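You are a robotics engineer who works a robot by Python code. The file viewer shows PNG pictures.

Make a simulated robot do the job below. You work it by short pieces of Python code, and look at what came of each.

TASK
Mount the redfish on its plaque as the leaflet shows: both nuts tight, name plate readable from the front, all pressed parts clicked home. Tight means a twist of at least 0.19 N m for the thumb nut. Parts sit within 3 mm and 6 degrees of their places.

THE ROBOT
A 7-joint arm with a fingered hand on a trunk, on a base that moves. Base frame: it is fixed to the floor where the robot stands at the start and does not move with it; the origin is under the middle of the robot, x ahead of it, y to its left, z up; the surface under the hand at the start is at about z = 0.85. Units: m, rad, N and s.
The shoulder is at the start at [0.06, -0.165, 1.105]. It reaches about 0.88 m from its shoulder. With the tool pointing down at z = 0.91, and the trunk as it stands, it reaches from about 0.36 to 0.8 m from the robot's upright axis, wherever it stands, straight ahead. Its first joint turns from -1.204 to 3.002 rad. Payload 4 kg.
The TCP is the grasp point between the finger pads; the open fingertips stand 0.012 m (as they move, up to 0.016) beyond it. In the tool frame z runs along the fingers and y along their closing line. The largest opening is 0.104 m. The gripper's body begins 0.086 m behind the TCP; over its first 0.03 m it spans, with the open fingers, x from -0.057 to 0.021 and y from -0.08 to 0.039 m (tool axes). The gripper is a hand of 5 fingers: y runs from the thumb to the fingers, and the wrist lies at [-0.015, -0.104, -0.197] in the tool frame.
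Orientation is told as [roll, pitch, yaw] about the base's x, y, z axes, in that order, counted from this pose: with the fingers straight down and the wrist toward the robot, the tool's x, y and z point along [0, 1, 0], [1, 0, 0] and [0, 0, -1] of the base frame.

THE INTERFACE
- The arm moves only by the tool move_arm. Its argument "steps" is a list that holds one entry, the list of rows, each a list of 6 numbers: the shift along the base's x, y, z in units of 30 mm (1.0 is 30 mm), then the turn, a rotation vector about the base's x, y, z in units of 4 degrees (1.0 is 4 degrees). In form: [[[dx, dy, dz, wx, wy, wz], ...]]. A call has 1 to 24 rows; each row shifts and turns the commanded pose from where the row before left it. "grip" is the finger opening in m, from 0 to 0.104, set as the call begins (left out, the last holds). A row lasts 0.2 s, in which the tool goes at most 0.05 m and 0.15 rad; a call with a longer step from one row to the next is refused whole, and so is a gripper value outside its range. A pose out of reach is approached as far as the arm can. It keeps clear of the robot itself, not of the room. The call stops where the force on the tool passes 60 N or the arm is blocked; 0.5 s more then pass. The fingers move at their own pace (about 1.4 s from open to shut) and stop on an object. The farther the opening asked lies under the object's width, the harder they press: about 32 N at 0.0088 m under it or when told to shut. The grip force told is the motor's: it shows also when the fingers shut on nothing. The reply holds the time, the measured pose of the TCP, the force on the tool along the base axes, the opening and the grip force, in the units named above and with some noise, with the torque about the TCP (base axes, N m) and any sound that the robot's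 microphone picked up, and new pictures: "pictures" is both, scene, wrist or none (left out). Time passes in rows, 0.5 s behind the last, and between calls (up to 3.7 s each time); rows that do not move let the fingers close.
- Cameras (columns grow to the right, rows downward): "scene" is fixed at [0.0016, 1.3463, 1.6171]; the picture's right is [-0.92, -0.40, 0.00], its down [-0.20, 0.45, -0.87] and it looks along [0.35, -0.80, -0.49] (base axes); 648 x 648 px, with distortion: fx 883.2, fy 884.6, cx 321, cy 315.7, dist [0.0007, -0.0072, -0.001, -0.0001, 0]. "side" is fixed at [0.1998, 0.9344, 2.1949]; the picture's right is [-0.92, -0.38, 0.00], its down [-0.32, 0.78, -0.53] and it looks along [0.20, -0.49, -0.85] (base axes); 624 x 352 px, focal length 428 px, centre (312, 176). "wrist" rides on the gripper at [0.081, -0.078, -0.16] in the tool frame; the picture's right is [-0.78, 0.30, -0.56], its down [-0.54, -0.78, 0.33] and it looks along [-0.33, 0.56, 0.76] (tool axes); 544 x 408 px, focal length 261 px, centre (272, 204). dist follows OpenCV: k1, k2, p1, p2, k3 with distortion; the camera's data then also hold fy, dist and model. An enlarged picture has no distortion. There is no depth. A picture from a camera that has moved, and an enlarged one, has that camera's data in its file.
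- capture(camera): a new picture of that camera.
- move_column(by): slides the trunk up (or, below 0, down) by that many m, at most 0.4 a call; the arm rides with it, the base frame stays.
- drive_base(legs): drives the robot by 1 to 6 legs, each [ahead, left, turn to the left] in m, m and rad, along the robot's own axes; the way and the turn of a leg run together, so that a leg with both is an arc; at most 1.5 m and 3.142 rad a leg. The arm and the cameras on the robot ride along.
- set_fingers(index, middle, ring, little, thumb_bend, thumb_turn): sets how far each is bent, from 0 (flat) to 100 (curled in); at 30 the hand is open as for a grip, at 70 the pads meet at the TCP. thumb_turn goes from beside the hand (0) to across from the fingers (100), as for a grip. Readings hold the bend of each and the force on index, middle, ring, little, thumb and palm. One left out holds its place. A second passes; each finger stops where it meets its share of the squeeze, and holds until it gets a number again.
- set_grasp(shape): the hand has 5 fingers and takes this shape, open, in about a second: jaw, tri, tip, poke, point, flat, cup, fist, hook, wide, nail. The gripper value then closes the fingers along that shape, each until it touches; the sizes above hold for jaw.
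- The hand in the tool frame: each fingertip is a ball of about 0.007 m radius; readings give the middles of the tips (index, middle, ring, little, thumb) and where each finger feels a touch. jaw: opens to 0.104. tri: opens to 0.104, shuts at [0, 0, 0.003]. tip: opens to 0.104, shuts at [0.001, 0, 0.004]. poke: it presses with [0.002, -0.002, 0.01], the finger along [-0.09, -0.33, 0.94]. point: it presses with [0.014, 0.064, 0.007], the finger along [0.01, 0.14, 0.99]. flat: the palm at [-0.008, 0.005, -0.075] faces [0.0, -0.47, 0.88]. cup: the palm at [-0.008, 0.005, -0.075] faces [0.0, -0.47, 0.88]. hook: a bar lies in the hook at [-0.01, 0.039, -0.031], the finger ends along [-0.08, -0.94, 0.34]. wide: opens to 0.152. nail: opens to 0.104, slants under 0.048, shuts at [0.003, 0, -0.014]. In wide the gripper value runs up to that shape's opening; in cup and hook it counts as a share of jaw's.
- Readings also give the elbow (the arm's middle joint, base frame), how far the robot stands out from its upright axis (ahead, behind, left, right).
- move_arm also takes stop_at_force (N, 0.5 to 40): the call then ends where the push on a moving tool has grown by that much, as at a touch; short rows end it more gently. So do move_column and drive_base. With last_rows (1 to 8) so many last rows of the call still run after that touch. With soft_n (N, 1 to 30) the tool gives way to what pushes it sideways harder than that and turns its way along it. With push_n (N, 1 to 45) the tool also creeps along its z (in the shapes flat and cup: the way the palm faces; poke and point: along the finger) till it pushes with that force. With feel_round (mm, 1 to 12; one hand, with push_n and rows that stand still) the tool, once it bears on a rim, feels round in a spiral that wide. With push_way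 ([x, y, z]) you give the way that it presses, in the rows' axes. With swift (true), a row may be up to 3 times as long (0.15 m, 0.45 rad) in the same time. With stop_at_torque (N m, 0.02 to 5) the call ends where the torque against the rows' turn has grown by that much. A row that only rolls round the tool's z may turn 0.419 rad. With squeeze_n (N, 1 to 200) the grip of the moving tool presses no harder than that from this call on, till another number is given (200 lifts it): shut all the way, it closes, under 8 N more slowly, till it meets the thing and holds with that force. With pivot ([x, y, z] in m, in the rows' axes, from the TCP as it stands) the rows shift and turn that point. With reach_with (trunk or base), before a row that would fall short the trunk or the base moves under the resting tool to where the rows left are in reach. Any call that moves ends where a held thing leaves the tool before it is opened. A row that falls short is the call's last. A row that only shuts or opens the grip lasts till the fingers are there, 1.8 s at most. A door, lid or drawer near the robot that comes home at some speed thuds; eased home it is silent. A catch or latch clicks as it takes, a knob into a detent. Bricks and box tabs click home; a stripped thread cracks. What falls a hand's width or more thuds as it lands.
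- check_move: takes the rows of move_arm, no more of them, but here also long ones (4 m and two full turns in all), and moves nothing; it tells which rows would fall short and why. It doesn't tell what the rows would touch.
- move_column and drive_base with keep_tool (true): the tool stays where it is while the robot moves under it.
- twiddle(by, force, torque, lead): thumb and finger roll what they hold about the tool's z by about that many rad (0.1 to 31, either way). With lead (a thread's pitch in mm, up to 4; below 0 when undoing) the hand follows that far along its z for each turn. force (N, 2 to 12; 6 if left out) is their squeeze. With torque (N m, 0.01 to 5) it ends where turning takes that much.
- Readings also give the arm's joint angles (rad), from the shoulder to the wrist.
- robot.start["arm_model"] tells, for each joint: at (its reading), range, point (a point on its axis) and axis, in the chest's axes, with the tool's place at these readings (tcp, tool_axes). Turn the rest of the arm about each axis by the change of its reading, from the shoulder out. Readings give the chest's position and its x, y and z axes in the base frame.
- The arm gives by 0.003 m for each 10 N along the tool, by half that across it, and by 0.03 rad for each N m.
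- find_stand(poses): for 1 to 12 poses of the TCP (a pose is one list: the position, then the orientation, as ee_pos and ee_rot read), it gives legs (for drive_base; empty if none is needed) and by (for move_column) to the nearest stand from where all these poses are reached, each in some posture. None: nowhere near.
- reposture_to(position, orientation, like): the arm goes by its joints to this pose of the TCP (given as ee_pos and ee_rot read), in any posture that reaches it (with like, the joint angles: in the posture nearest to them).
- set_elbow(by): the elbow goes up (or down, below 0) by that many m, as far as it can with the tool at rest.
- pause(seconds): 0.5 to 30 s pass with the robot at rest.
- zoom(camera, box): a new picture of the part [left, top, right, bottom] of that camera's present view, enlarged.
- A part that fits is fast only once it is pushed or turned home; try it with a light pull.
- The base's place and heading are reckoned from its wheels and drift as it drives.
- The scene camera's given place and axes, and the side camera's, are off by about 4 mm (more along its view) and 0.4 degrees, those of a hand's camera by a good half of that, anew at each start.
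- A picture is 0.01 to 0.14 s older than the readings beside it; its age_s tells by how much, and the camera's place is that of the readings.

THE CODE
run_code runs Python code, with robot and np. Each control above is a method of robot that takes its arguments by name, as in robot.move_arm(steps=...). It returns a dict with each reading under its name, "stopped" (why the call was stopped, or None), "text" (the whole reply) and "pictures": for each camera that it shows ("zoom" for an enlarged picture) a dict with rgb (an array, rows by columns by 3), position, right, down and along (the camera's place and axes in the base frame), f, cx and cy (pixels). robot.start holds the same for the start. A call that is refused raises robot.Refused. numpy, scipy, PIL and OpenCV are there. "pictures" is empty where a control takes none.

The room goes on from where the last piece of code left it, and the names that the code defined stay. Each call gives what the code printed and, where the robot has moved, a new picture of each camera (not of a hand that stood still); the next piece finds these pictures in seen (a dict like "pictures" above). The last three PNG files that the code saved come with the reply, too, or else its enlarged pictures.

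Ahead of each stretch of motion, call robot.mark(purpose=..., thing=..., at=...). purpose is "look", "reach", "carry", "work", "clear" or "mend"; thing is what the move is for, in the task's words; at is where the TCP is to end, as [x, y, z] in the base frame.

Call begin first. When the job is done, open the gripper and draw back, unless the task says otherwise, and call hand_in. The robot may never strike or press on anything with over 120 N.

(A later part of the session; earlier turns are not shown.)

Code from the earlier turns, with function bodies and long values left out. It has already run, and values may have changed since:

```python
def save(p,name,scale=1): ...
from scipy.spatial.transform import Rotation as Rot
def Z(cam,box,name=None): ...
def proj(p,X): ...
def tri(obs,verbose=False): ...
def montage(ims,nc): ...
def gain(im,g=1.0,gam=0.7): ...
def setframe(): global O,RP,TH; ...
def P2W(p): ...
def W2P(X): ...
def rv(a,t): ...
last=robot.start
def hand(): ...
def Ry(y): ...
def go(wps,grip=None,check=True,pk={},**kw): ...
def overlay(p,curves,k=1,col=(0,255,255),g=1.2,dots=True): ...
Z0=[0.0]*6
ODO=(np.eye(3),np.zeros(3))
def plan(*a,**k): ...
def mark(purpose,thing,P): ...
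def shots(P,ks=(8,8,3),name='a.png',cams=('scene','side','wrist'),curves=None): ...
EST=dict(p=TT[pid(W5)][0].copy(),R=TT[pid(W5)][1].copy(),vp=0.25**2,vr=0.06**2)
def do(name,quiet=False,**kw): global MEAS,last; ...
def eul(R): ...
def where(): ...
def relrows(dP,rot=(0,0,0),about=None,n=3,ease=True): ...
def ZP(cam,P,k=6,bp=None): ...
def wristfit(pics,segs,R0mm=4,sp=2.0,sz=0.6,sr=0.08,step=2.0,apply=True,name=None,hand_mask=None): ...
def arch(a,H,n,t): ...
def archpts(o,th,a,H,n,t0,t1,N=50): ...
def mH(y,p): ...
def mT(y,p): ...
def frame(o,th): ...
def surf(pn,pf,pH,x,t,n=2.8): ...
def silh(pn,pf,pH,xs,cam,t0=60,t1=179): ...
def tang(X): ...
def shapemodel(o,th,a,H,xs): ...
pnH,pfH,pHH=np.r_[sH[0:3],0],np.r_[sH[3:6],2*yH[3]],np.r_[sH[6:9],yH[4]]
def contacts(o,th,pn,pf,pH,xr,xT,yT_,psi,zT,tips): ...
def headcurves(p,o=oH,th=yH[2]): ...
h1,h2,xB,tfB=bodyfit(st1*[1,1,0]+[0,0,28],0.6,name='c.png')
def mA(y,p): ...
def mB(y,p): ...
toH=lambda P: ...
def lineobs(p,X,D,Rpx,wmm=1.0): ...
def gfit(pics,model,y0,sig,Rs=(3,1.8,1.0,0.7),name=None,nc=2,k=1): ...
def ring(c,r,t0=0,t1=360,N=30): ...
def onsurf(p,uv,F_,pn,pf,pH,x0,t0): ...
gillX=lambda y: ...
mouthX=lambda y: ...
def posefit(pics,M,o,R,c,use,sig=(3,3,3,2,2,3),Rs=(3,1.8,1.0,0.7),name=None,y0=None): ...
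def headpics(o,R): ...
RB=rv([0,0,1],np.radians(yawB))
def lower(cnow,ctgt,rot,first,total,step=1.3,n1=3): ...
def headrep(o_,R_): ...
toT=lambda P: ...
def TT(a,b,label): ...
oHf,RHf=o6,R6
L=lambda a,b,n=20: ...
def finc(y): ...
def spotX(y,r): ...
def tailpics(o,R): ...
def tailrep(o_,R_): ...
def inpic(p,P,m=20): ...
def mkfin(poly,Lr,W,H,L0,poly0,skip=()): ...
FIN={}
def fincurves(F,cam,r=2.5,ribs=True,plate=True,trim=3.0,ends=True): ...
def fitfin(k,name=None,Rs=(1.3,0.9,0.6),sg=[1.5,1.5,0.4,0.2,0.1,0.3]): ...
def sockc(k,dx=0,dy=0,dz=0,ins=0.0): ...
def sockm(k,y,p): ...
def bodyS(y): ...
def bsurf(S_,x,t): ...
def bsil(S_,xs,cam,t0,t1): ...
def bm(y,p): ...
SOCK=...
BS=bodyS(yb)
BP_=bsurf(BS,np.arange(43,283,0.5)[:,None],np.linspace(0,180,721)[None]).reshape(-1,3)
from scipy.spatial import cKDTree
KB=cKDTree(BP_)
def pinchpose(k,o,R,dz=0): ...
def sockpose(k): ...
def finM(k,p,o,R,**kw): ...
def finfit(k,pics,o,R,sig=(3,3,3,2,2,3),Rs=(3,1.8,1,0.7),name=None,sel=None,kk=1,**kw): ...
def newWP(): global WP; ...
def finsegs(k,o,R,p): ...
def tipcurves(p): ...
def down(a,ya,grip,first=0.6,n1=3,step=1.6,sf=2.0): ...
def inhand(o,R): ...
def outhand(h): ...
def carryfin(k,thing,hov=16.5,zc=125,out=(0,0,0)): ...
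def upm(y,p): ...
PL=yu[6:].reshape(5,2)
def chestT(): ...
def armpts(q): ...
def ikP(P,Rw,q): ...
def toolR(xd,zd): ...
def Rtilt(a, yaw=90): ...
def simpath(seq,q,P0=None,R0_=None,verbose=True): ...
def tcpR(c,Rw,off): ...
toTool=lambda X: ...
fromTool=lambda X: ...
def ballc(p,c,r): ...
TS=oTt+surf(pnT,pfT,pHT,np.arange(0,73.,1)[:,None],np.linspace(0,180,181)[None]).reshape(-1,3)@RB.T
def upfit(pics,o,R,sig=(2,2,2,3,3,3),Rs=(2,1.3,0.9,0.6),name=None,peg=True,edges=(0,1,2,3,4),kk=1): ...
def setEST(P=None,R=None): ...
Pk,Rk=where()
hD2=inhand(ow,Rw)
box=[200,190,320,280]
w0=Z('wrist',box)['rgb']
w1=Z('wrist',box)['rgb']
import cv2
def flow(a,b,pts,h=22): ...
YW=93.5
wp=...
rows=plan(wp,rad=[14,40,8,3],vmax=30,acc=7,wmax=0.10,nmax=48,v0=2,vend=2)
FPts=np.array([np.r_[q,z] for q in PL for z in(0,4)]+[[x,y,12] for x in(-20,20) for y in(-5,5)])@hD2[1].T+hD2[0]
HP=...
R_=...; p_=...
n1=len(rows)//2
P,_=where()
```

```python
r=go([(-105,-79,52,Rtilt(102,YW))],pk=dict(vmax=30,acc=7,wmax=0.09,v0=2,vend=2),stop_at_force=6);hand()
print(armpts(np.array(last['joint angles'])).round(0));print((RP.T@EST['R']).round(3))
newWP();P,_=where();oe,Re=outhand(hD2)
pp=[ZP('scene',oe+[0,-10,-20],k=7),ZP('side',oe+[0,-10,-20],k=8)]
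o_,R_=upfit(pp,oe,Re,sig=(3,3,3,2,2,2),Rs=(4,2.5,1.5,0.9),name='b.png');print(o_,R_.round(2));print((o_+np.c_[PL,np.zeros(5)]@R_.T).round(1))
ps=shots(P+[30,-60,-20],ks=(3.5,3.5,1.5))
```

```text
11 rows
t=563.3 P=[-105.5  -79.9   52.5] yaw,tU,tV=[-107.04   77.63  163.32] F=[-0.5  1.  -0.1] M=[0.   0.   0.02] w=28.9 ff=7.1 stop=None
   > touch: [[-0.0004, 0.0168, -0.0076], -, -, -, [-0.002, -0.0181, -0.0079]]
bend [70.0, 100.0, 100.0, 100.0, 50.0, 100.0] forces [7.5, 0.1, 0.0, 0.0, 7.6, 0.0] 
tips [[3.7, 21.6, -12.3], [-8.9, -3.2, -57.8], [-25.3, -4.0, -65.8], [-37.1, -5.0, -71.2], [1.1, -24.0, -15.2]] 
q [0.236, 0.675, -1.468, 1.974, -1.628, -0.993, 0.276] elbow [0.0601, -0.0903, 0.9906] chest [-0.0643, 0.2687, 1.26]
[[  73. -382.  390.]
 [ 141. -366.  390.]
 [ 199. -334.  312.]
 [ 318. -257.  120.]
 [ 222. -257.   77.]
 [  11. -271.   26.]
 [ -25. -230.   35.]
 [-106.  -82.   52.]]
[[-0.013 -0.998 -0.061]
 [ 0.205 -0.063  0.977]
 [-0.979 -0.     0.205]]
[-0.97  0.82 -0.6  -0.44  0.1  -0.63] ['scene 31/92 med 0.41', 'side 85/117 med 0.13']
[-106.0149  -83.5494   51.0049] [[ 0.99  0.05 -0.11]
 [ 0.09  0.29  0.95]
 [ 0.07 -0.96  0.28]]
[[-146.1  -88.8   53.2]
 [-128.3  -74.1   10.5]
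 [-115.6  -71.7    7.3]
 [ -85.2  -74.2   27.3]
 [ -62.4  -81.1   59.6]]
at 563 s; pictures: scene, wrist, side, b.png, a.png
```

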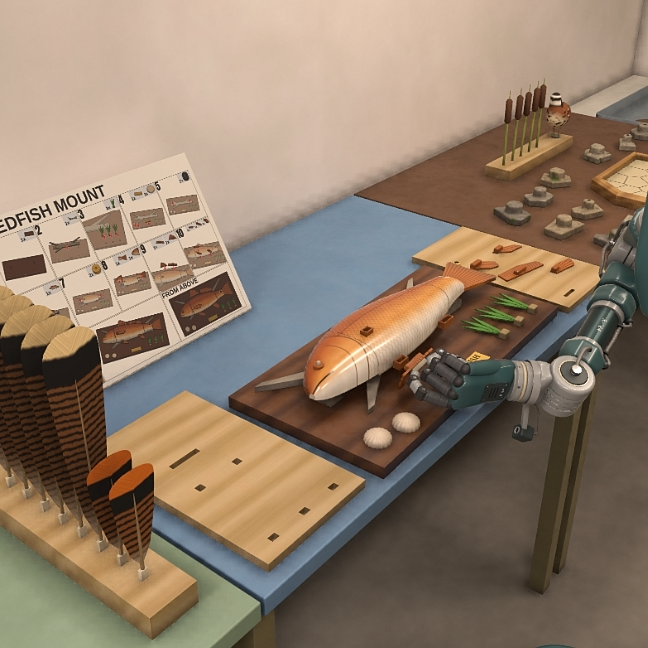

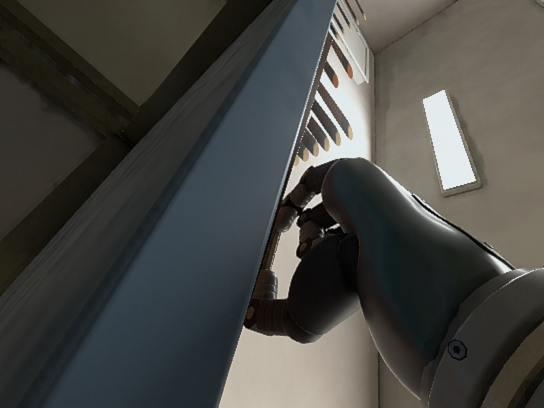

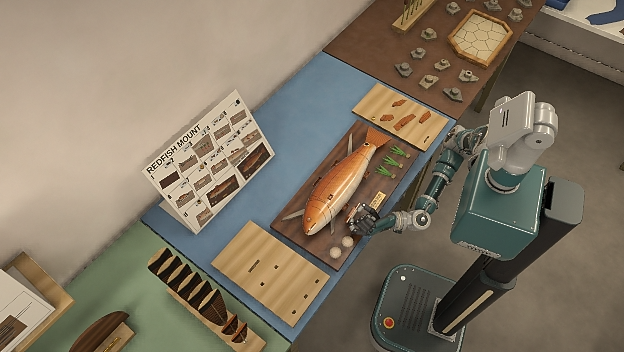

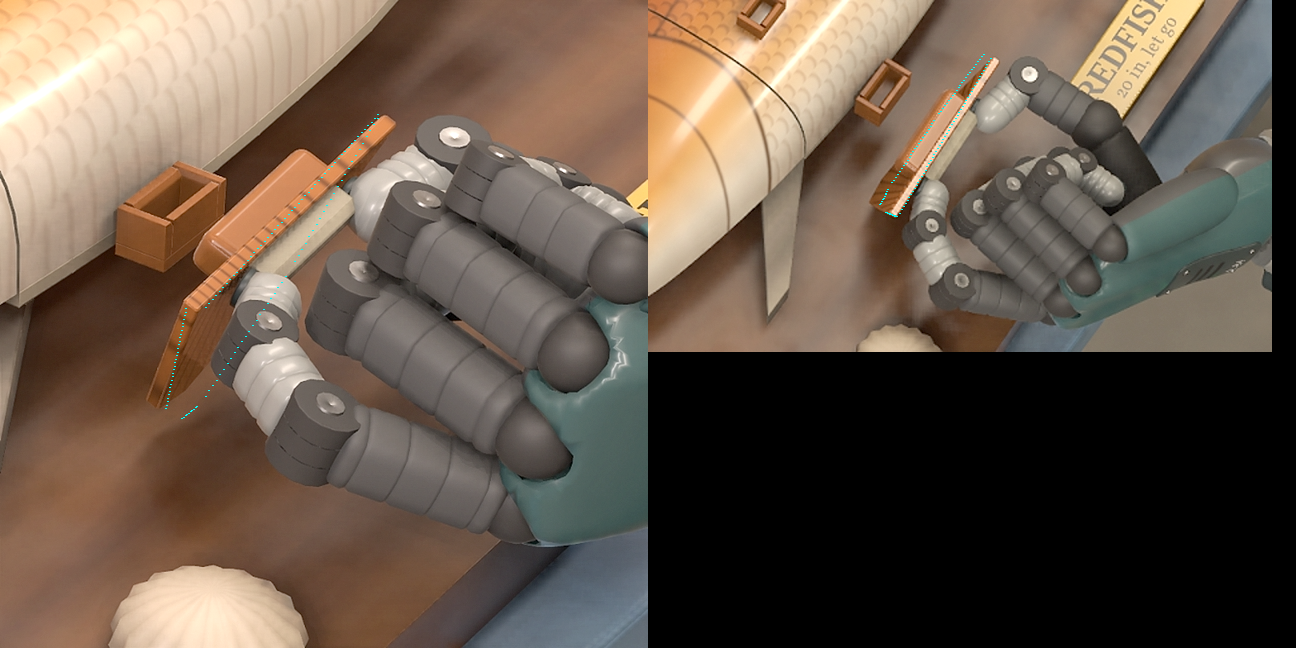

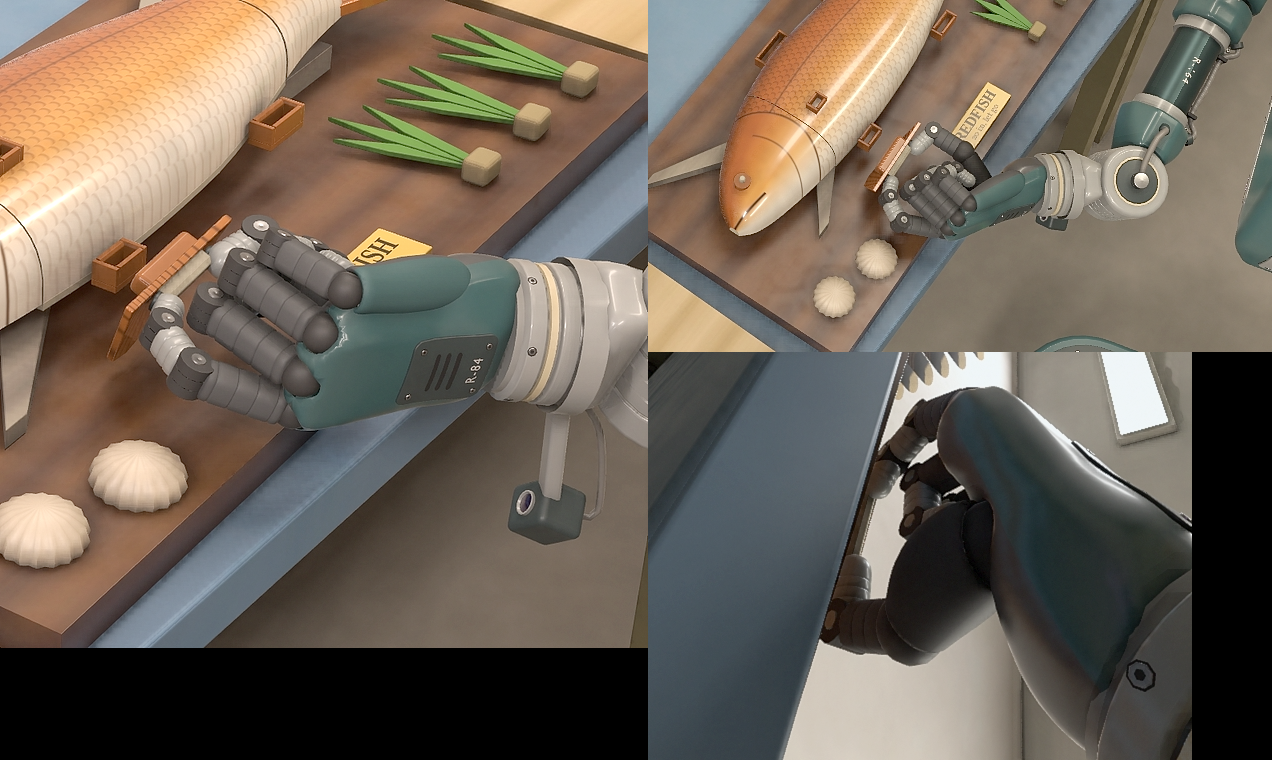

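```python
r=do('move_arm',steps=[relrows([0,0,-7.0],n=6,ease=False)],stop_at_force=1.5);hand()
P,Rn=where()
wb=[(P[0],P[1]-52,P[2]-1,Rn)]
rowsb=plan(wb,vmax=9,acc=3,v0=2,vend=3);print(len(rowsb),robot.check_move(steps=[rowsb])['text'].split('\n')[0])
oe,Re=outhand(hD2);ps=shots(oe+[0,-10,-20],ks=(7,8,1.5))
```

```text
t=564.9 P=[-105.7  -80.3   45.7] yaw,tU,tV=[-107.21   77.66  163.16] F=[-0.8 -0.5  0.5] M=[0.03 0.02 0.06] w=28.9 ff=6.8 stop=None
   > touch: [[-0.0001, 0.0166, -0.008], -, -, -, [-0.002, -0.0183, -0.0085]]
bend [70.0, 100.0, 100.0, 100.0, 50.0, 100.0] forces [7.3, 0.0, 0.0, 0.0, 7.3, 0.0] 
tips [[3.7, 21.6, -12.3], [-8.9, -3.2, -57.8], [-25.3, -4.0, -65.8], [-37.1, -5.0, -71.2], [1.1, -24.0, -15.2]] 
q [0.234, 0.668, -1.471, 1.95, -1.642, -0.998, 0.298] elbow [0.058, -0.0918, 0.9908] chest [-0.0643, 0.2687, 1.26]
8 every row is in reach
at 565 s; pictures: scene, wrist, side, a.png
```

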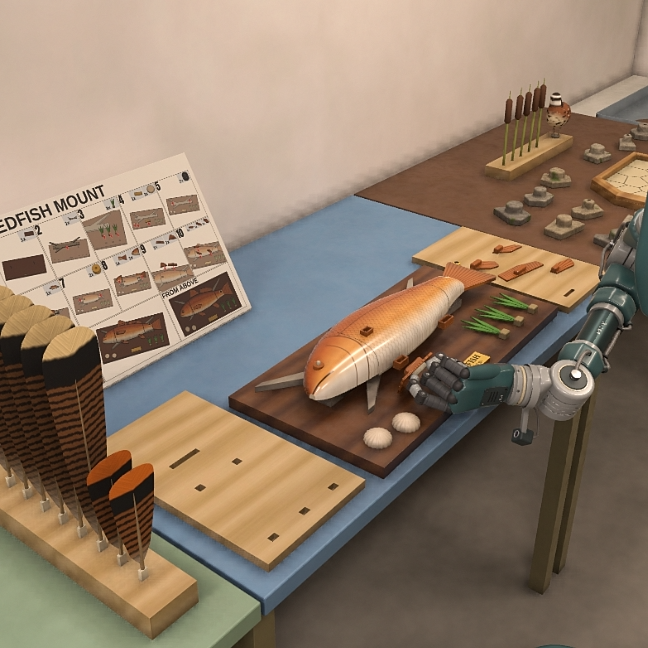

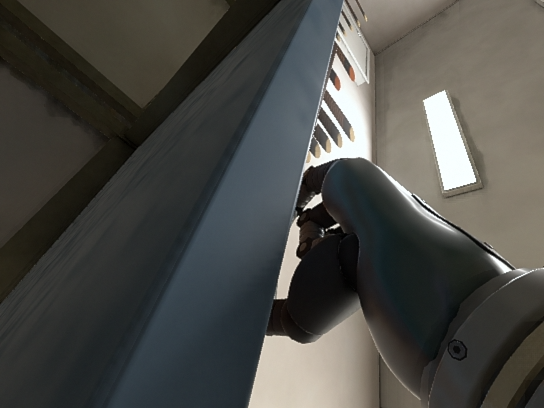

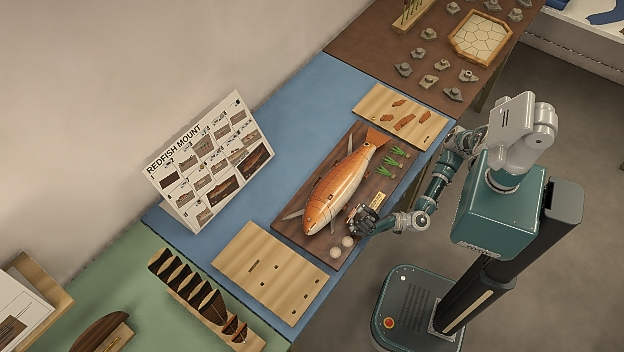

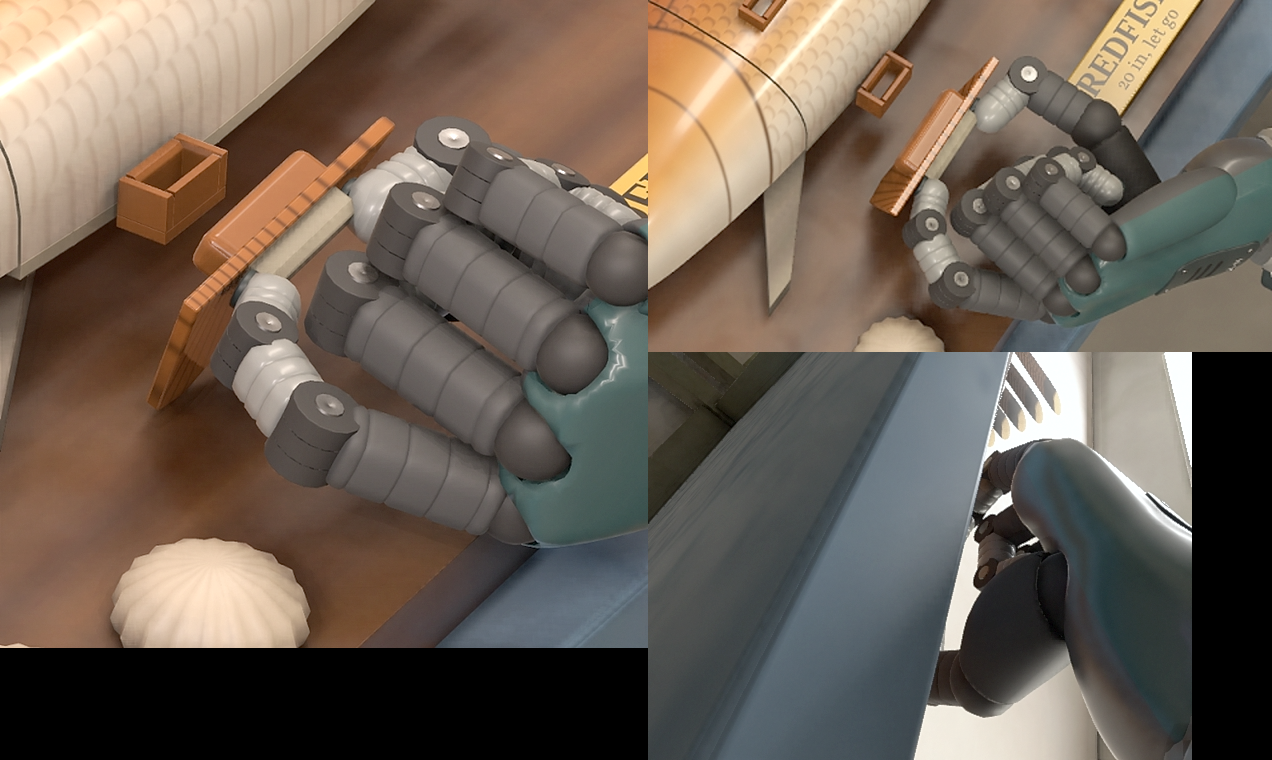

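```python
r=do('move_arm',steps=[relrows([0,0,-0.8],n=2,ease=False)+rowsb],grip=0.041);hand()
ps=shots([-105,-100,10],ks=(6,7,1.5))
```

```text
t=568.2 P=[-105.3 -132.    44.1] yaw,tU,tV=[-107.46   77.72  162.91] F=[-1.1 -0.5 -0.1] M=[-0.04  0.02 -0.03] w=41.3 ff=0.1 stop=None
bend [63.0, 93.0, 95.0, 96.0, 42.0, 100.0] forces [0.0, 0.0, 0.0, 0.0, 0.1, 0.0] 
tips [[0.8, 28.4, -13.2], [-8.8, -3.4, -48.5], [-25.6, -7.3, -54.5], [-37.2, -9.2, -62.1], [1.2, -27.5, -14.9]] 
q [0.159, 0.653, -1.534, 1.983, -1.709, -1.072, 0.237] elbow [0.0369, -0.0863, 0.9812] chest [-0.0642, 0.2699, 1.2599]
at 568 s; pictures: scene, wrist, side, a.png
```

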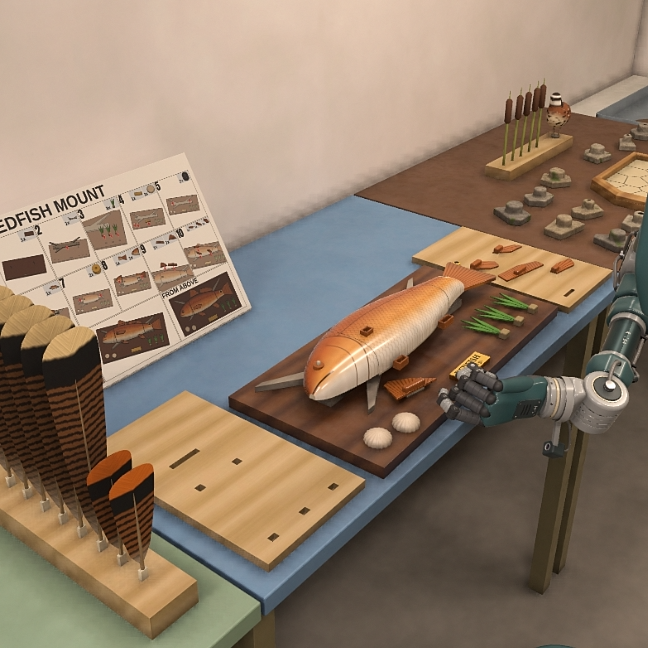

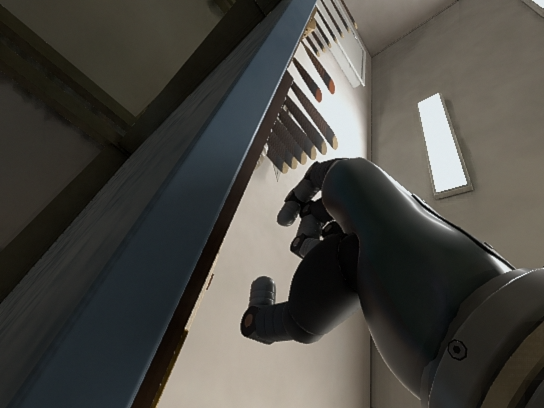

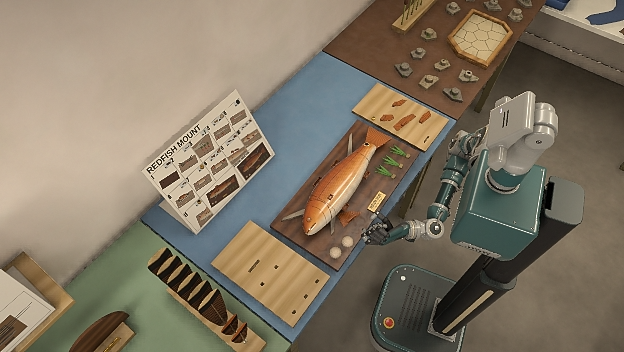

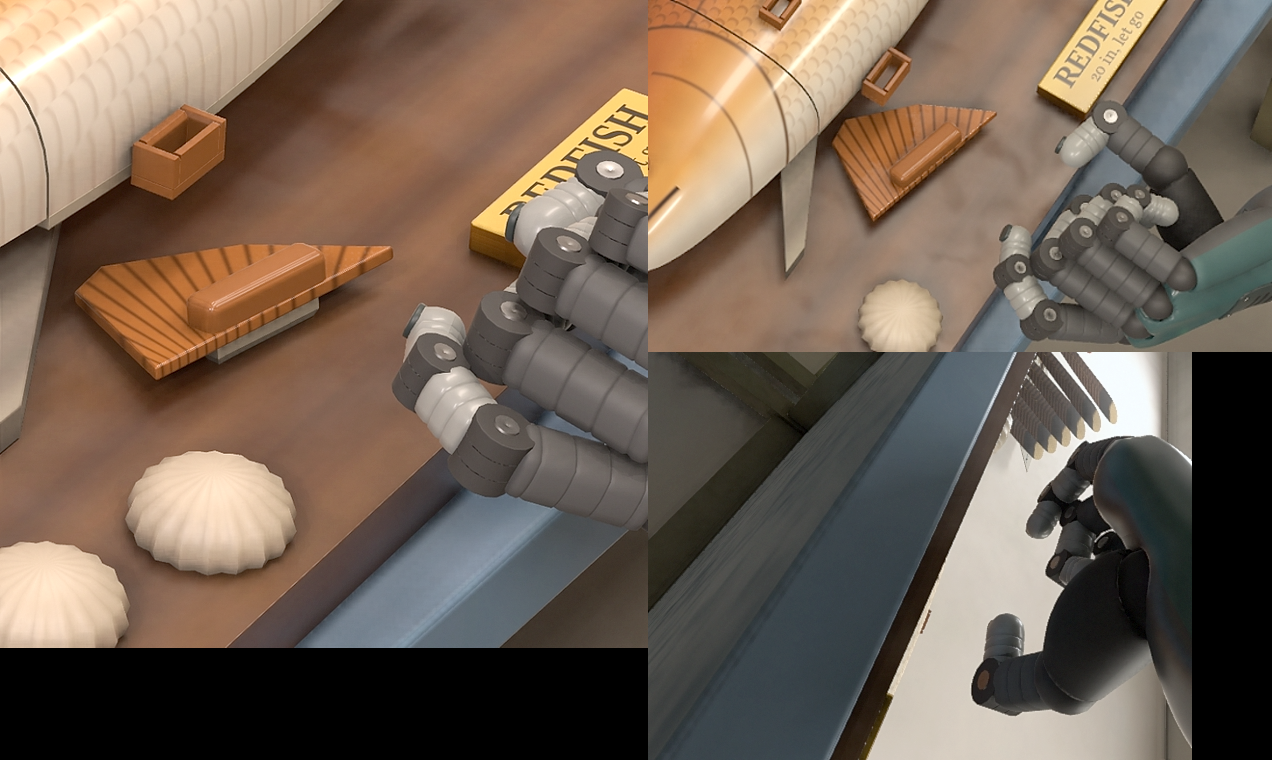

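```python
P,_=where();Rt=RP.T@EST['R'];toTool=lambda X:(np.asarray(X)-P)@Rt
hp=[ZP('scene',P+[0,-35,10],k=7),ZP('side',P+[0,-35,10],k=11)]
save(montage([gain(p['rgb'],1.25,0.75) for p in hp],2),'b.png')
fp=[ZP('scene',[-118,-72,8],k=9),ZP('side',[-118,-72,8],k=10)]
def TP(pics,a,b,label=''):
    X,e=tri([(pics[0],a),(pics[1],(b[0]-648,b[1]))]);print(label,W2P(X).round(1),e);return W2P(X)
Q=np.array([TP(ps,(157,366),(875,215)),TP(ps,(392,247),(997,111)),TP(ps,(103,267),(840,118)),TP(ps,(243,244),(921,104))])
A=np.c_[PL[[0,4,2,3]],np.full(4,3.8)];U,S_,Vt=np.linalg.svd((Q-Q.mean(0)).T@(A-A.mean(0)));Rn_=U@np.diag([1,1,np.linalg.det(U@Vt)])@Vt;on_=Q.mean(0)-Rn_@A.mean(0)
FIN['D1']['poly']=PL.copy();FIN['D1']['zb']=0.3
oN,RN=finfit('D1',fp,on_,Rn_,sig=(2,2,2,4,4,3),Rs=(2,1.3,0.9,0.6),name='a.png')
print(np.degrees(Rot.from_matrix(RN).as_euler('ZXY')),(oN+np.c_[PL,np.zeros(5)]@RN.T).round(1))
```

```text
[-147.4  -78.1   11.1] [0.26, 0.26]
 [-64.8 -95.8  10.8] [0.16, 0.16]
 [-108.6  -34.4    2.6] [1.57, 1.57]
 [-81.9 -62.1   7. ] [0.46, 0.46]
[-0.83 -0.63  0.7   0.04 -0.2   0.56] ['scene 197/226 med 0.09', 'side 212/240 med 0.08']
 origin [-107.77  -82.62    7.19] rot(u,v,z) [ -9.     0.65 -12.11]
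[-12.1561  -8.9982  -0.3046] [[-148.2  -79.5    7.8]
 [-123.1  -38.5    0.7]
 [-109.9  -36.9    0.1]
 [ -83.   -61.4    3.2]
 [ -65.8  -97.3    8.3]]
at 568 s; pictures: b.png, a.png
```

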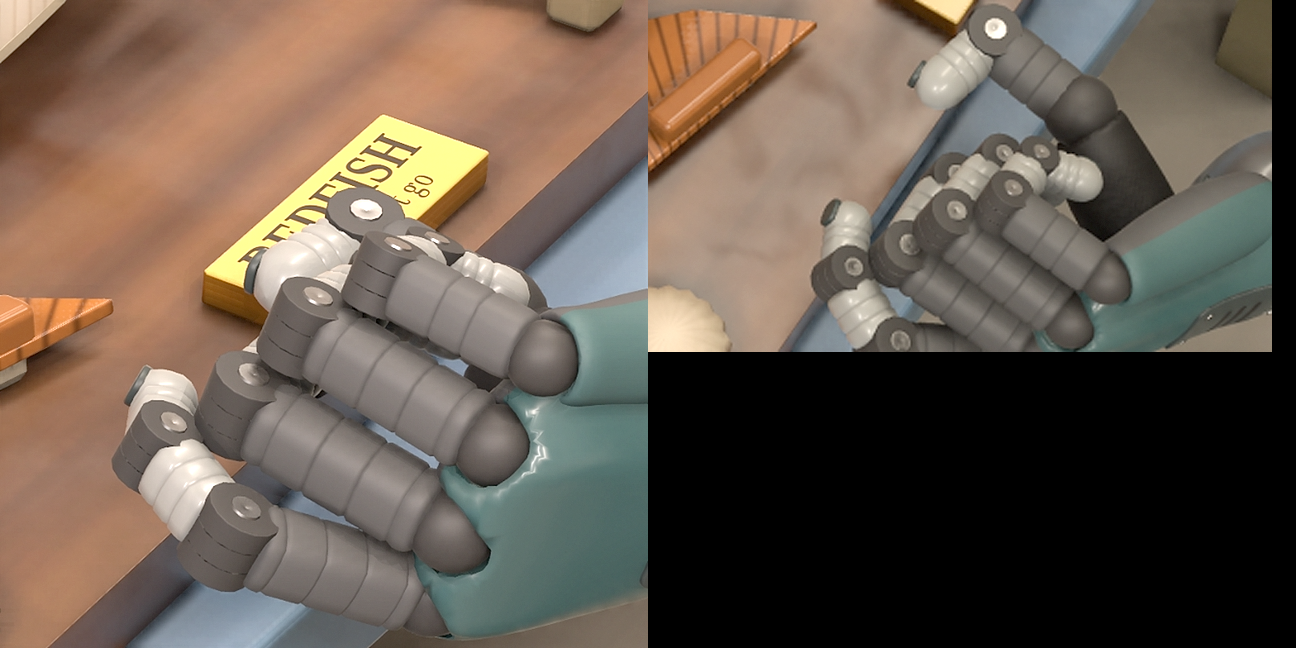

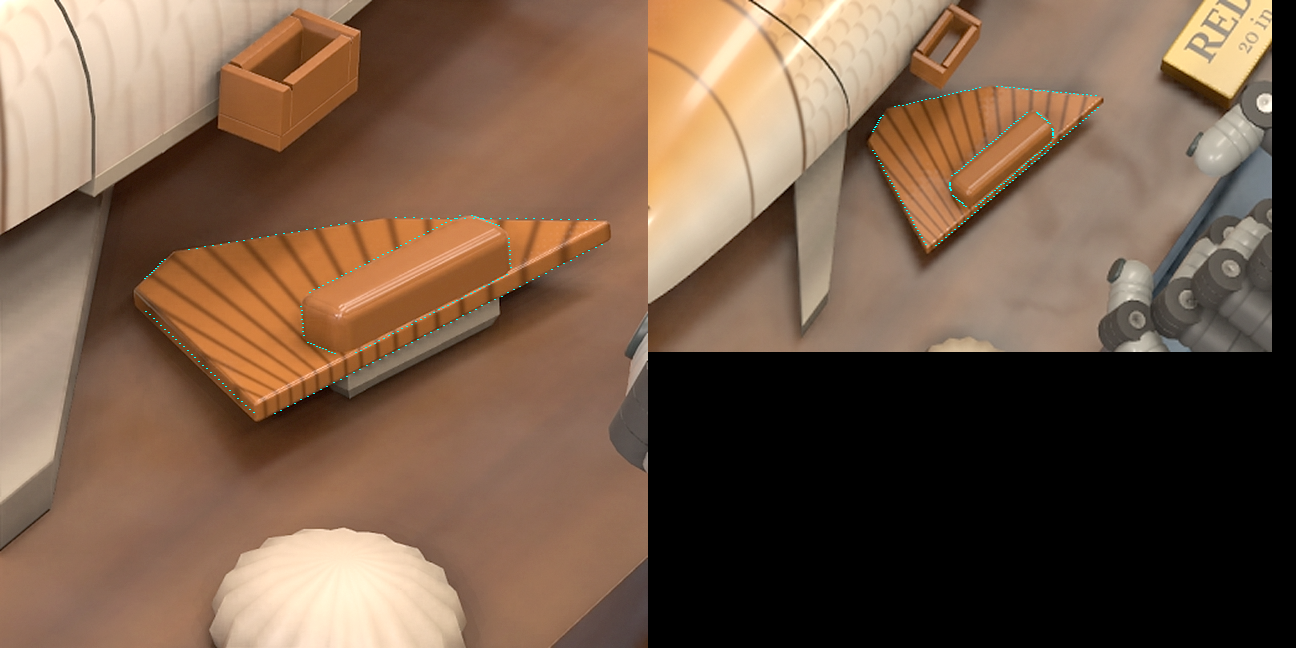

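```python
J={}
for nm,a,b in[('iDIP',(173,422),(854,266)),('iPIP',(248,509),(901,341)),('mPIP',(254,373),(908,243)),('rPIP',(318,297),(956,210)),('lPIP',(397,245),(1014,186)),('lDIP',(440,240),(1042,150)),('tIP',(366,209),(994,28)),('lMCP',(543,357),(1108,280)),('rMCP',(490,445),(1068,324)),('iball',(166,395),(847,223)),('tball',(285,272),(938,85)),('inail',(146,370),(837,202)),('tnail',(256,254),(921,63))]:
    J[nm]=toTool(TP(hp,a,b,nm));print('      tool',J[nm].round(1))
print(np.round(np.array(last['fingertips'])*1000,1))
```

```text
iDIP [-145.2 -155.6   46.5] [0.08, 0.08]
      tool [ -6.6  41.4 -20.1]
iPIP [-154.7 -178.8   40.3] [0.09, 0.09]
      tool [ -5.2  52.3 -43.4]
mPIP [-134.2 -166.6   57.1] [0.32, 0.32]
      tool [-19.4  31.  -29.4]
rPIP [-124.8 -174.7   73.9] [0.06, 0.06]
      tool [-37.6  22.2 -34.5]
lPIP [-113.9 -185.8   85.1] [0.2, 0.2]
      tool [-51.   12.  -43.7]
lDIP [ -94.8 -185.6   76.6] [0.18, 0.18]
      tool [-42.8  -7.1 -46.5]
tIP [ -54.6 -149.    49.8] [0.22, 0.22]
      tool [ -9.7 -49.5 -18.6]
lMCP [-119.1 -222.1   75.8] [0.11, 0.11]
      tool [-49.1  19.6 -80.7]
rMCP [-129.9 -217.9   58.8] [0.07, 0.07]
      tool [-31.5  30.  -79.4]
iball [-132.5 -146.2   42.4] [0.39, 0.39]
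      tool [ -0.9  28.  -12.5]
tball [ -78.5 -143.9   44. ] [0.24, 0.24]
      tool [ -2.7 -26.  -13.4]
inail [-129.6 -140.1   44.6] [0.05, 0.05]
      tool [-1.8 24.8 -6.3]
tnail [ -75.  -135.4   43.5] [0.6, 0.6]
      tool [ -0.5 -30.   -5.4]
[[  0.8  28.4 -13.2]
 [ -8.8  -3.4 -48.5]
 [-25.6  -7.3 -54.5]
 [-37.2  -9.2 -62.1]
 [  1.2 -27.5 -14.9]]
at 568 s; pictures: none, as the robot has not moved
```

```python
def cyl(c,hw,r,n=16):
    t=np.linspace(0,2*np.pi,n,endpoint=False);return np.concatenate([np.array(c)+np.stack([np.full(n,x),r*np.cos(t),r*np.sin(t)],1) for x in(-hw,0,hw)])
SPH=Rot.random(120,random_state=1).apply([0,0,1.])
def sph(c,r): return np.array(c,float)+r*SPH
def caps(a,b,r,n=3): return np.concatenate([sph(np.array(a)*(1-s)+np.array(b)*s,r) for s in np.linspace(0,1,n+2)[1:-1]])
def handcloud(w):
    """nail shape, tool frame of the readings; w = opening in mm"""
    yb=w/2+7;d=yb-28
    ib,iD,iP,iM=(1,yb,-13.7),(4.3,41+0.85*d,-21),(6.5,52+0.5*d,-44),(8,33,-80)
    tb,tI,tM=(1,-yb,-14.5),(1.5,-50-0.8*d,-19.5),(2,-51-0.4*d,-52)
    H={'index tip':np.r_[sph(ib,7),caps(ib,iD,6.8,2)],'index DIP':cyl(iD,8.5,7.3),'index mid':caps(iD,iP,7.8),'index PIP':np.r_[cyl(iP,9.2,9),caps(iP,iM,9.5)],
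       'thumb tip':np.r_[sph(tb,8),caps(tb,tI,8,2)],'thumb IP':np.r_[cyl(tI,9.5,9),caps(tI,tM,9.5),sph(tM,11)],
       'middle':np.r_[cyl((-8.5,30.5,-30.5),8.5,9),cyl((-8.5,5,-33),8,7.5),caps((-8.5,30,-30),(-8.5,5,-33),8)],
       'ring':np.r_[cyl((-26.5,22,-35.5),8.5,8.5),cyl((-26,-2,-39),8,7.5),caps((-26.5,22,-35.5),(-26,-2,-39),8),caps((-26.5,22,-35.5),(-29,30,-80),9)],
       'little':np.r_[cyl((-41,12,-44.7),7.5,8),cyl((-34,-7,-47.5),7,7),caps((-41,12,-44.7),(-47,20,-81),8.5),sph((-47,20,-81),10)]}
    return H
newWP();P,_=where();Rt=RP.T@EST['R'];fromTool=lambda X:P+np.asarray(X,float)@Rt.T
pz=ZP('wrist',fromTool([0,0,-25]),k=2.0);H=handcloud(41.3)
rg=lambda c,r:np.array(c)+r*np.stack([np.zeros(40),np.cos(np.linspace(0,6.28,40)),np.sin(np.linspace(0,6.28,40))],1)
cv=[rg((4.3+8.5,41,-21),7.3),rg((6.5+9.2,52,-44),9),rg((11,-50,-19.5),9)]
im=overlay({**pz,'rgb':np.clip(pz['rgb'].astype(float)*2.2,0,255).astype(np.uint8)},[proj(pz,P2W(fromTool(c+[0.7,-0.7,0]))) for c in cv],k=2.2,g=1.3);save(im,'a.png')
```

```text
at 568 s; pictures: a.png
```

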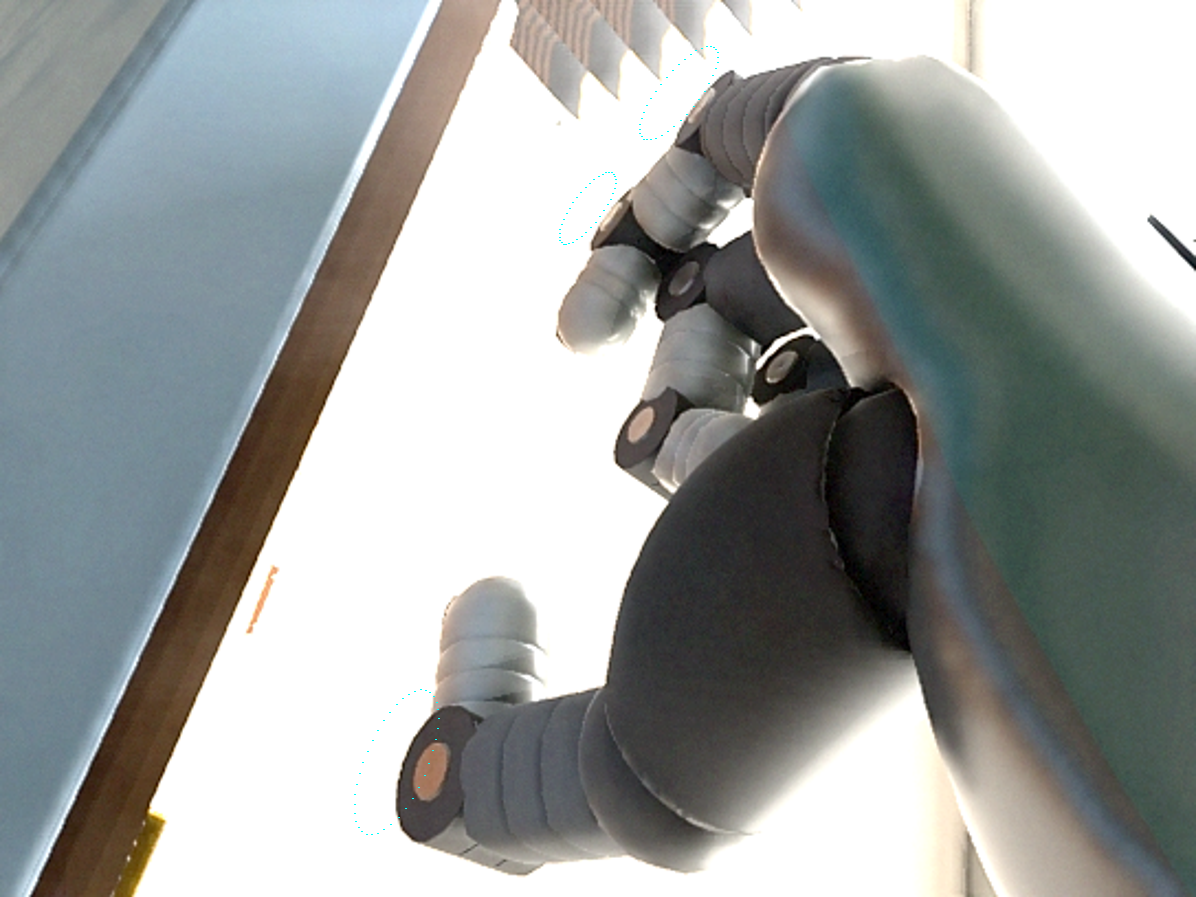

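```python
def handcloud(w):
    """nail shape, my tool frame; w = opening in mm"""
    yb=w/2+7;d=yb-28
    ib,iD,iP,iM=(1.7,yb,-13.7),(1.7,41+0.85*d,-21),(3.5,52+0.5*d,-44),(7,33,-80)
    tb,tI,tM=(1.2,-yb,-14.5),(-1.2,-50-0.8*d,-19.5),(0,-51-0.4*d,-52)
    H={'index tip':np.r_[sph(ib,7),caps(ib,iD,6.8,2)],'index DIP':cyl(iD,7.8,7.3),'index mid':caps(iD,iP,7.8),'index PIP':np.r_[cyl(iP,8.5,9),caps(iP,iM,9.5)],
       'thumb tip':np.r_[sph(tb,8),caps(tb,tI,8,2)],'thumb IP':np.r_[cyl(tI,8.3,9),caps(tI,tM,9.5),sph(tM,11)],
       'middle':np.r_[cyl((-10.3,30.5,-30),8.5,9),cyl((-10,5,-33),8,7.5),caps((-10,30,-30),(-10,5,-33),8)],
       'ring':np.r_[cyl((-28.5,22,-35),8.5,8.5),cyl((-27,-2,-39),8,7.5),caps((-28.5,22,-35),(-27,-2,-39),8),caps((-28.5,22,-35),(-31,30,-80),9)],
       'little':np.r_[cyl((-43,12,-44),7.5,8),cyl((-35,-7,-47),7,7),caps((-43,12,-44),(-48.5,20,-81),8.5),sph((-48.5,20,-81),10)]}
    return {k:v+[0,-0.6,0] for k,v in H.items()}
def boxpts(c,l,w,z0,z1): return np.array([[c[0]+x,c[1]+y,z] for x in np.linspace(-l/2,l/2,14) for y in np.linspace(-w/2,w/2,7) for z in np.linspace(z0,z1,7)])
HS_=((oHf+surf(pnH,pfH,pHH,np.arange(-100,0.1,0.7)[:,None],np.linspace(0,180,300)[None]).reshape(-1,3)@RHf.T)-tfB([0,0,0]))@RB
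TS_=(TS-tfB([0,0,0]))@RB
KF=cKDTree(np.r_[BP_,HS_,TS_])
def inside(X):
    x=np.clip(X[:,0],43,283);yn,yf,H=[s(x) for s in BS];return (X[:,0]>43)&(X[:,0]<283)&(X[:,2]>0)&((np.abs(X[:,1]-(yn+yf)/2)/((yf-yn)/2))**2.8+(np.maximum(X[:,2]-3.9,0)/H)**2.8<1)
def clear(P,Rw,w,socks=()):
    out={}
    for k,X in handcloud(w).items():
        Xb=(P+X@(RP.T@Rw).T-tfB([0,0,0]))@RB;d=KF.query(Xb)[0]*np.where(inside(Xb),-1,1);dm=d.min()
        for s in socks: x,y,z,l=SOCK[s];dm=min(dm,cKDTree(boxpts((x,y),l,12.4,z-12,z)).query(Xb)[0].min())
        out[k]=round(dm,1)
    k=min(out,key=out.get);return out[k],k
def nailpose(o,R,tau=0,dy=0,dyaw=0,dx=0):
    """tool pose whose nails stand on the plate at the rib's ends; tau>0 = camera side down, relative to the plate"""
    Rl=rv([0,0,1],np.radians(dyaw))@(RP.T@Ry(90))@rv([0,1,0],np.radians(-tau));Rw=R@Rl
    c=o+R@np.array([dx,dy,4.0+4.0*abs(np.sin(np.radians(tau)))]);return c-Rw@np.array([1.5,-0.7,-5.6]),RP@Rw
for tau in(9,20,25,30,35): print('regrip rel tilt',tau,clear(*nailpose(oN,RN,tau),48,['pelvic']))
for k,taus in[('D1',(0,-8)),('D2',(0,-10,-20)),('anal',(0,10,15,20,25)),('pelvic',(0,10,15,20,25)),('pect',(0,))]:
    for tau in taus:
        sg=1 if k in('D1','D2') else -1;w=SOCK[k][3]-2
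        print(k,tau,[(dy,dyaw,clear(*nailpose(*sockpose(k),tau,sg*dy,-sg*dyaw),w+7)) for dy,dyaw in[(0,0),(1.5,0),(1.5,3)]])
```

```text
regrip rel tilt 9 (np.float64(-9.8), 'little')
regrip rel tilt 20 (np.float64(-0.8), 'little')
regrip rel tilt 25 (np.float64(4.1), 'little')
regrip rel tilt 30 (np.float64(9.2), 'little')
regrip rel tilt 35 (np.float64(14.4), 'little')
D1 0 [(0, 0, (np.float64(2.6), 'thumb tip')), (1.5, 0, (np.float64(4.1), 'thumb tip')), (1.5, 3, (np.float64(2.5), 'thumb tip'))]
D1 -8 [(0, 0, (np.float64(3.9), 'thumb tip')), (1.5, 0, (np.float64(5.4), 'thumb tip')), (1.5, 3, (np.float64(3.8), 'thumb tip'))]
D2 0 [(0, 0, (np.float64(-2.9), 'index DIP')), (1.5, 0, (np.float64(-1.6), 'index DIP')), (1.5, 3, (np.float64(0.5), 'index DIP'))]
D2 -10 [(0, 0, (np.float64(-0.7), 'index DIP')), (1.5, 0, (np.float64(0.7), 'index DIP')), (1.5, 3, (np.float64(2.7), 'index DIP'))]
D2 -20 [(0, 0, (np.float64(1.6), 'index DIP')), (1.5, 0, (np.float64(3.0), 'index DIP')), (1.5, 3, (np.float64(4.9), 'index DIP'))]
anal 0 [(0, 0, (np.float64(-5.2), 'ring')), (1.5, 0, (np.float64(-5.0), 'ring')), (1.5, 3, (np.float64(-4.9), 'ring'))]
anal 10 [(0, 0, (np.float64(-0.1), 'middle')), (1.5, 0, (np.float64(0.8), 'middle')), (1.5, 3, (np.float64(1.7), 'middle'))]
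anal 15 [(0, 0, (np.float64(2.3), 'middle')), (1.5, 0, (np.float64(3.2), 'middle')), (1.5, 3, (np.float64(4.2), 'middle'))]
anal 20 [(0, 0, (np.float64(3.8), 'index DIP')), (1.5, 0, (np.float64(5.1), 'index DIP')), (1.5, 3, (np.float64(6.6), 'middle'))]
anal 25 [(0, 0, (np.float64(4.9), 'index DIP')), (1.5, 0, (np.float64(6.2), 'index DIP')), (1.5, 3, (np.float64(7.9), 'index tip'))]
pelvic 0 [(0, 0, (np.float64(-9.5), 'ring')), (1.5, 0, (np.float64(-9.0), 'ring')), (1.5, 3, (np.float64(-8.6), 'ring'))]
pelvic 10 [(0, 0, (np.float64(-1.5), 'ring')), (1.5, 0, (np.float64(-1.0), 'ring')), (1.5, 3, (np.float64(-1.2), 'thumb IP'))]
pelvic 15 [(0, 0, (np.float64(0.6), 'thumb IP')), (1.5, 0, (np.float64(2.0), 'thumb IP')), (1.5, 3, (np.float64(-0.3), 'thumb IP'))]
pelvic 20 [(0, 0, (np.float64(1.6), 'thumb IP')), (1.5, 0, (np.float64(3.0), 'thumb IP')), (1.5, 3, (np.float64(0.8), 'thumb IP'))]
pelvic 25 [(0, 0, (np.float64(2.7), 'thumb IP')), (1.5, 0, (np.float64(4.1), 'thumb IP')), (1.5, 3, (np.float64(1.9), 'thumb IP'))]
pect 0 [(0, 0, (np.float64(12.3), 'index tip')), (1.5, 0, (np.float64(12.4), 'index tip')), (1.5, 3, (np.float64(12.4), 'thumb tip'))]
at 568 s; pictures: none, as the robot has not moved
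```

```python
for tau in(8,12,16,20,25):
    print(tau,[(dy,clear(*nailpose(*sockpose('D1'),tau,dy),45)) for dy in(0,1.5,3)])
for dyaw in(-6,0,6): print(dyaw,[(tau,clear(*nailpose(oN,RN,tau,0,dyaw),48,['pelvic'])) for tau in(20,23,26)])
for dv in(20,30,36,42): print(dv,clear(*nailpose(oN+[0,-dv,0],rv([0,0,1],0)@rv([1,0,0],np.radians(-2)),0),48,['pelvic']))
```

```text
8 [(0, (np.float64(1.4), 'thumb tip')), (1.5, (np.float64(2.8), 'thumb tip')), (3, (np.float64(4.3), 'thumb tip'))]
12 [(0, (np.float64(0.9), 'thumb tip')), (1.5, (np.float64(2.3), 'thumb tip')), (3, (np.float64(3.8), 'thumb tip'))]
16 [(0, (np.float64(0.4), 'thumb tip')), (1.5, (np.float64(1.8), 'thumb tip')), (3, (np.float64(3.3), 'thumb tip'))]
20 [(0, (np.float64(-0.2), 'thumb tip')), (1.5, (np.float64(1.3), 'index DIP')), (3, (np.float64(2.7), 'index DIP'))]
25 [(0, (np.float64(-1.1), 'index DIP')), (1.5, (np.float64(0.3), 'index DIP')), (3, (np.float64(1.6), 'index DIP'))]
-6 [(20, (np.float64(-1.5), 'little')), (23, (np.float64(1.3), 'little')), (26, (np.float64(4.3), 'little'))]
0 [(20, (np.float64(-0.8), 'little')), (23, (np.float64(2.1), 'little')), (26, (np.float64(5.1), 'little'))]
6 [(20, (np.float64(0.2), 'little')), (23, (np.float64(3.1), 'little')), (26, (np.float64(6.0), 'little'))]
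20 (np.float64(6.6), 'little')
30 (np.float64(11.7), 'little')
36 (np.float64(15.8), 'little')
42 (np.float64(20.9), 'little')
at 568 s; pictures: none, as the robot has not moved
```

```python
Pg,Rg=nailpose(oN,RN,25.5,2.3);print(Pg,eul(Rg),clear(Pg,Rg,48,['pelvic']))
mark('mend','front dorsal fin',Pg)
wp=[(-106,-126,62,Rtilt(72,90)),(Pg[0],Pg[1]-8,52,Rtilt(30,81)),(Pg[0],Pg[1],Pg[2]+20,Rg)]
def sweep(rows,w,socks=(),fin=None):
    p_,R_=EST['p'].copy(),EST['R'].copy();out=[]
    for w_ in np.array(rows):
        p_=p_+ODO[0]@w_[:3]*0.03;R_=Rot.from_rotvec(ODO[0]@w_[3:]*np.radians(4)).as_matrix()@R_
        s='%.0f'%clear(W2P(p_),R_,w,socks)[0]
        if fin is not None:
            X=(W2P(p_)+fin@(RP.T@R_).T-tfB([0,0,0]))@RB;d=(KF.query(X)[0]*np.where(inside(X),-1,1)).min()
            for k in socks: x,y,z,l=SOCK[k];d=min(d,cKDTree(boxpts((x,y),l,12.4,z-12,z)).query(X)[0].min())
            s+='/%.0f'%d
        out.append(s)
    print('clearance',' '.join(out))
pk=dict(rad=[15,15],vmax=30,acc=8,wmax=0.11)
sweep(plan(wp,**pk),48,['pelvic'])
r=go(wp,grip=0.048,pk=pk);hand()
newWP();pw=[ZP('wrist',oN+[0,12,4],k=2.4)]
x=wristfit(pw,finsegs('D1',oN,RN,pw[0]),4,2,sz=0.5,sr=0.08,step=1.0,name='a.png',apply=False)
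```

```text
[-107.1607  -76.4107    7.5315] [77.3919 16.0614 -3.8488] (np.float64(2.4), 'little')
clearance 84 83 83 82 80 78 75 72 69 63 57 53 49 40 28 20 15 13
18 rows
t=572.3 P=[-107.1  -76.6   27. ] yaw,tU,tV=[77.42 16.28 -3.83] F=[ 0.3  1.1 -0.2] M=[0.02 0.   0.01] w=47.4 ff=0.0 stop=None
bend [60.0, 93.0, 95.0, 96.0, 39.0, 100.0] forces [0.0, 0.0, 0.1, 0.0, 0.0, 0.1] 
tips [[0.6, 30.5, -14.0], [-8.8, -3.4, -48.5], [-25.6, -7.3, -54.5], [-37.2, -9.2, -62.1], [1.2, -30.7, -14.2]] 
q [0.407, 0.602, -0.944, 2.25, 0.443, -1.267, -0.056] elbow [0.1184, -0.0758, 0.9997] chest [-0.0636, 0.2685, 1.2602]
wristfit d= [ 0.77  1.2  -1.23 -0.03 -0.01 -0.06] n=255 inl=193 med=0.11 mm
at 572 s; pictures: scene, wrist, side, a.png
```

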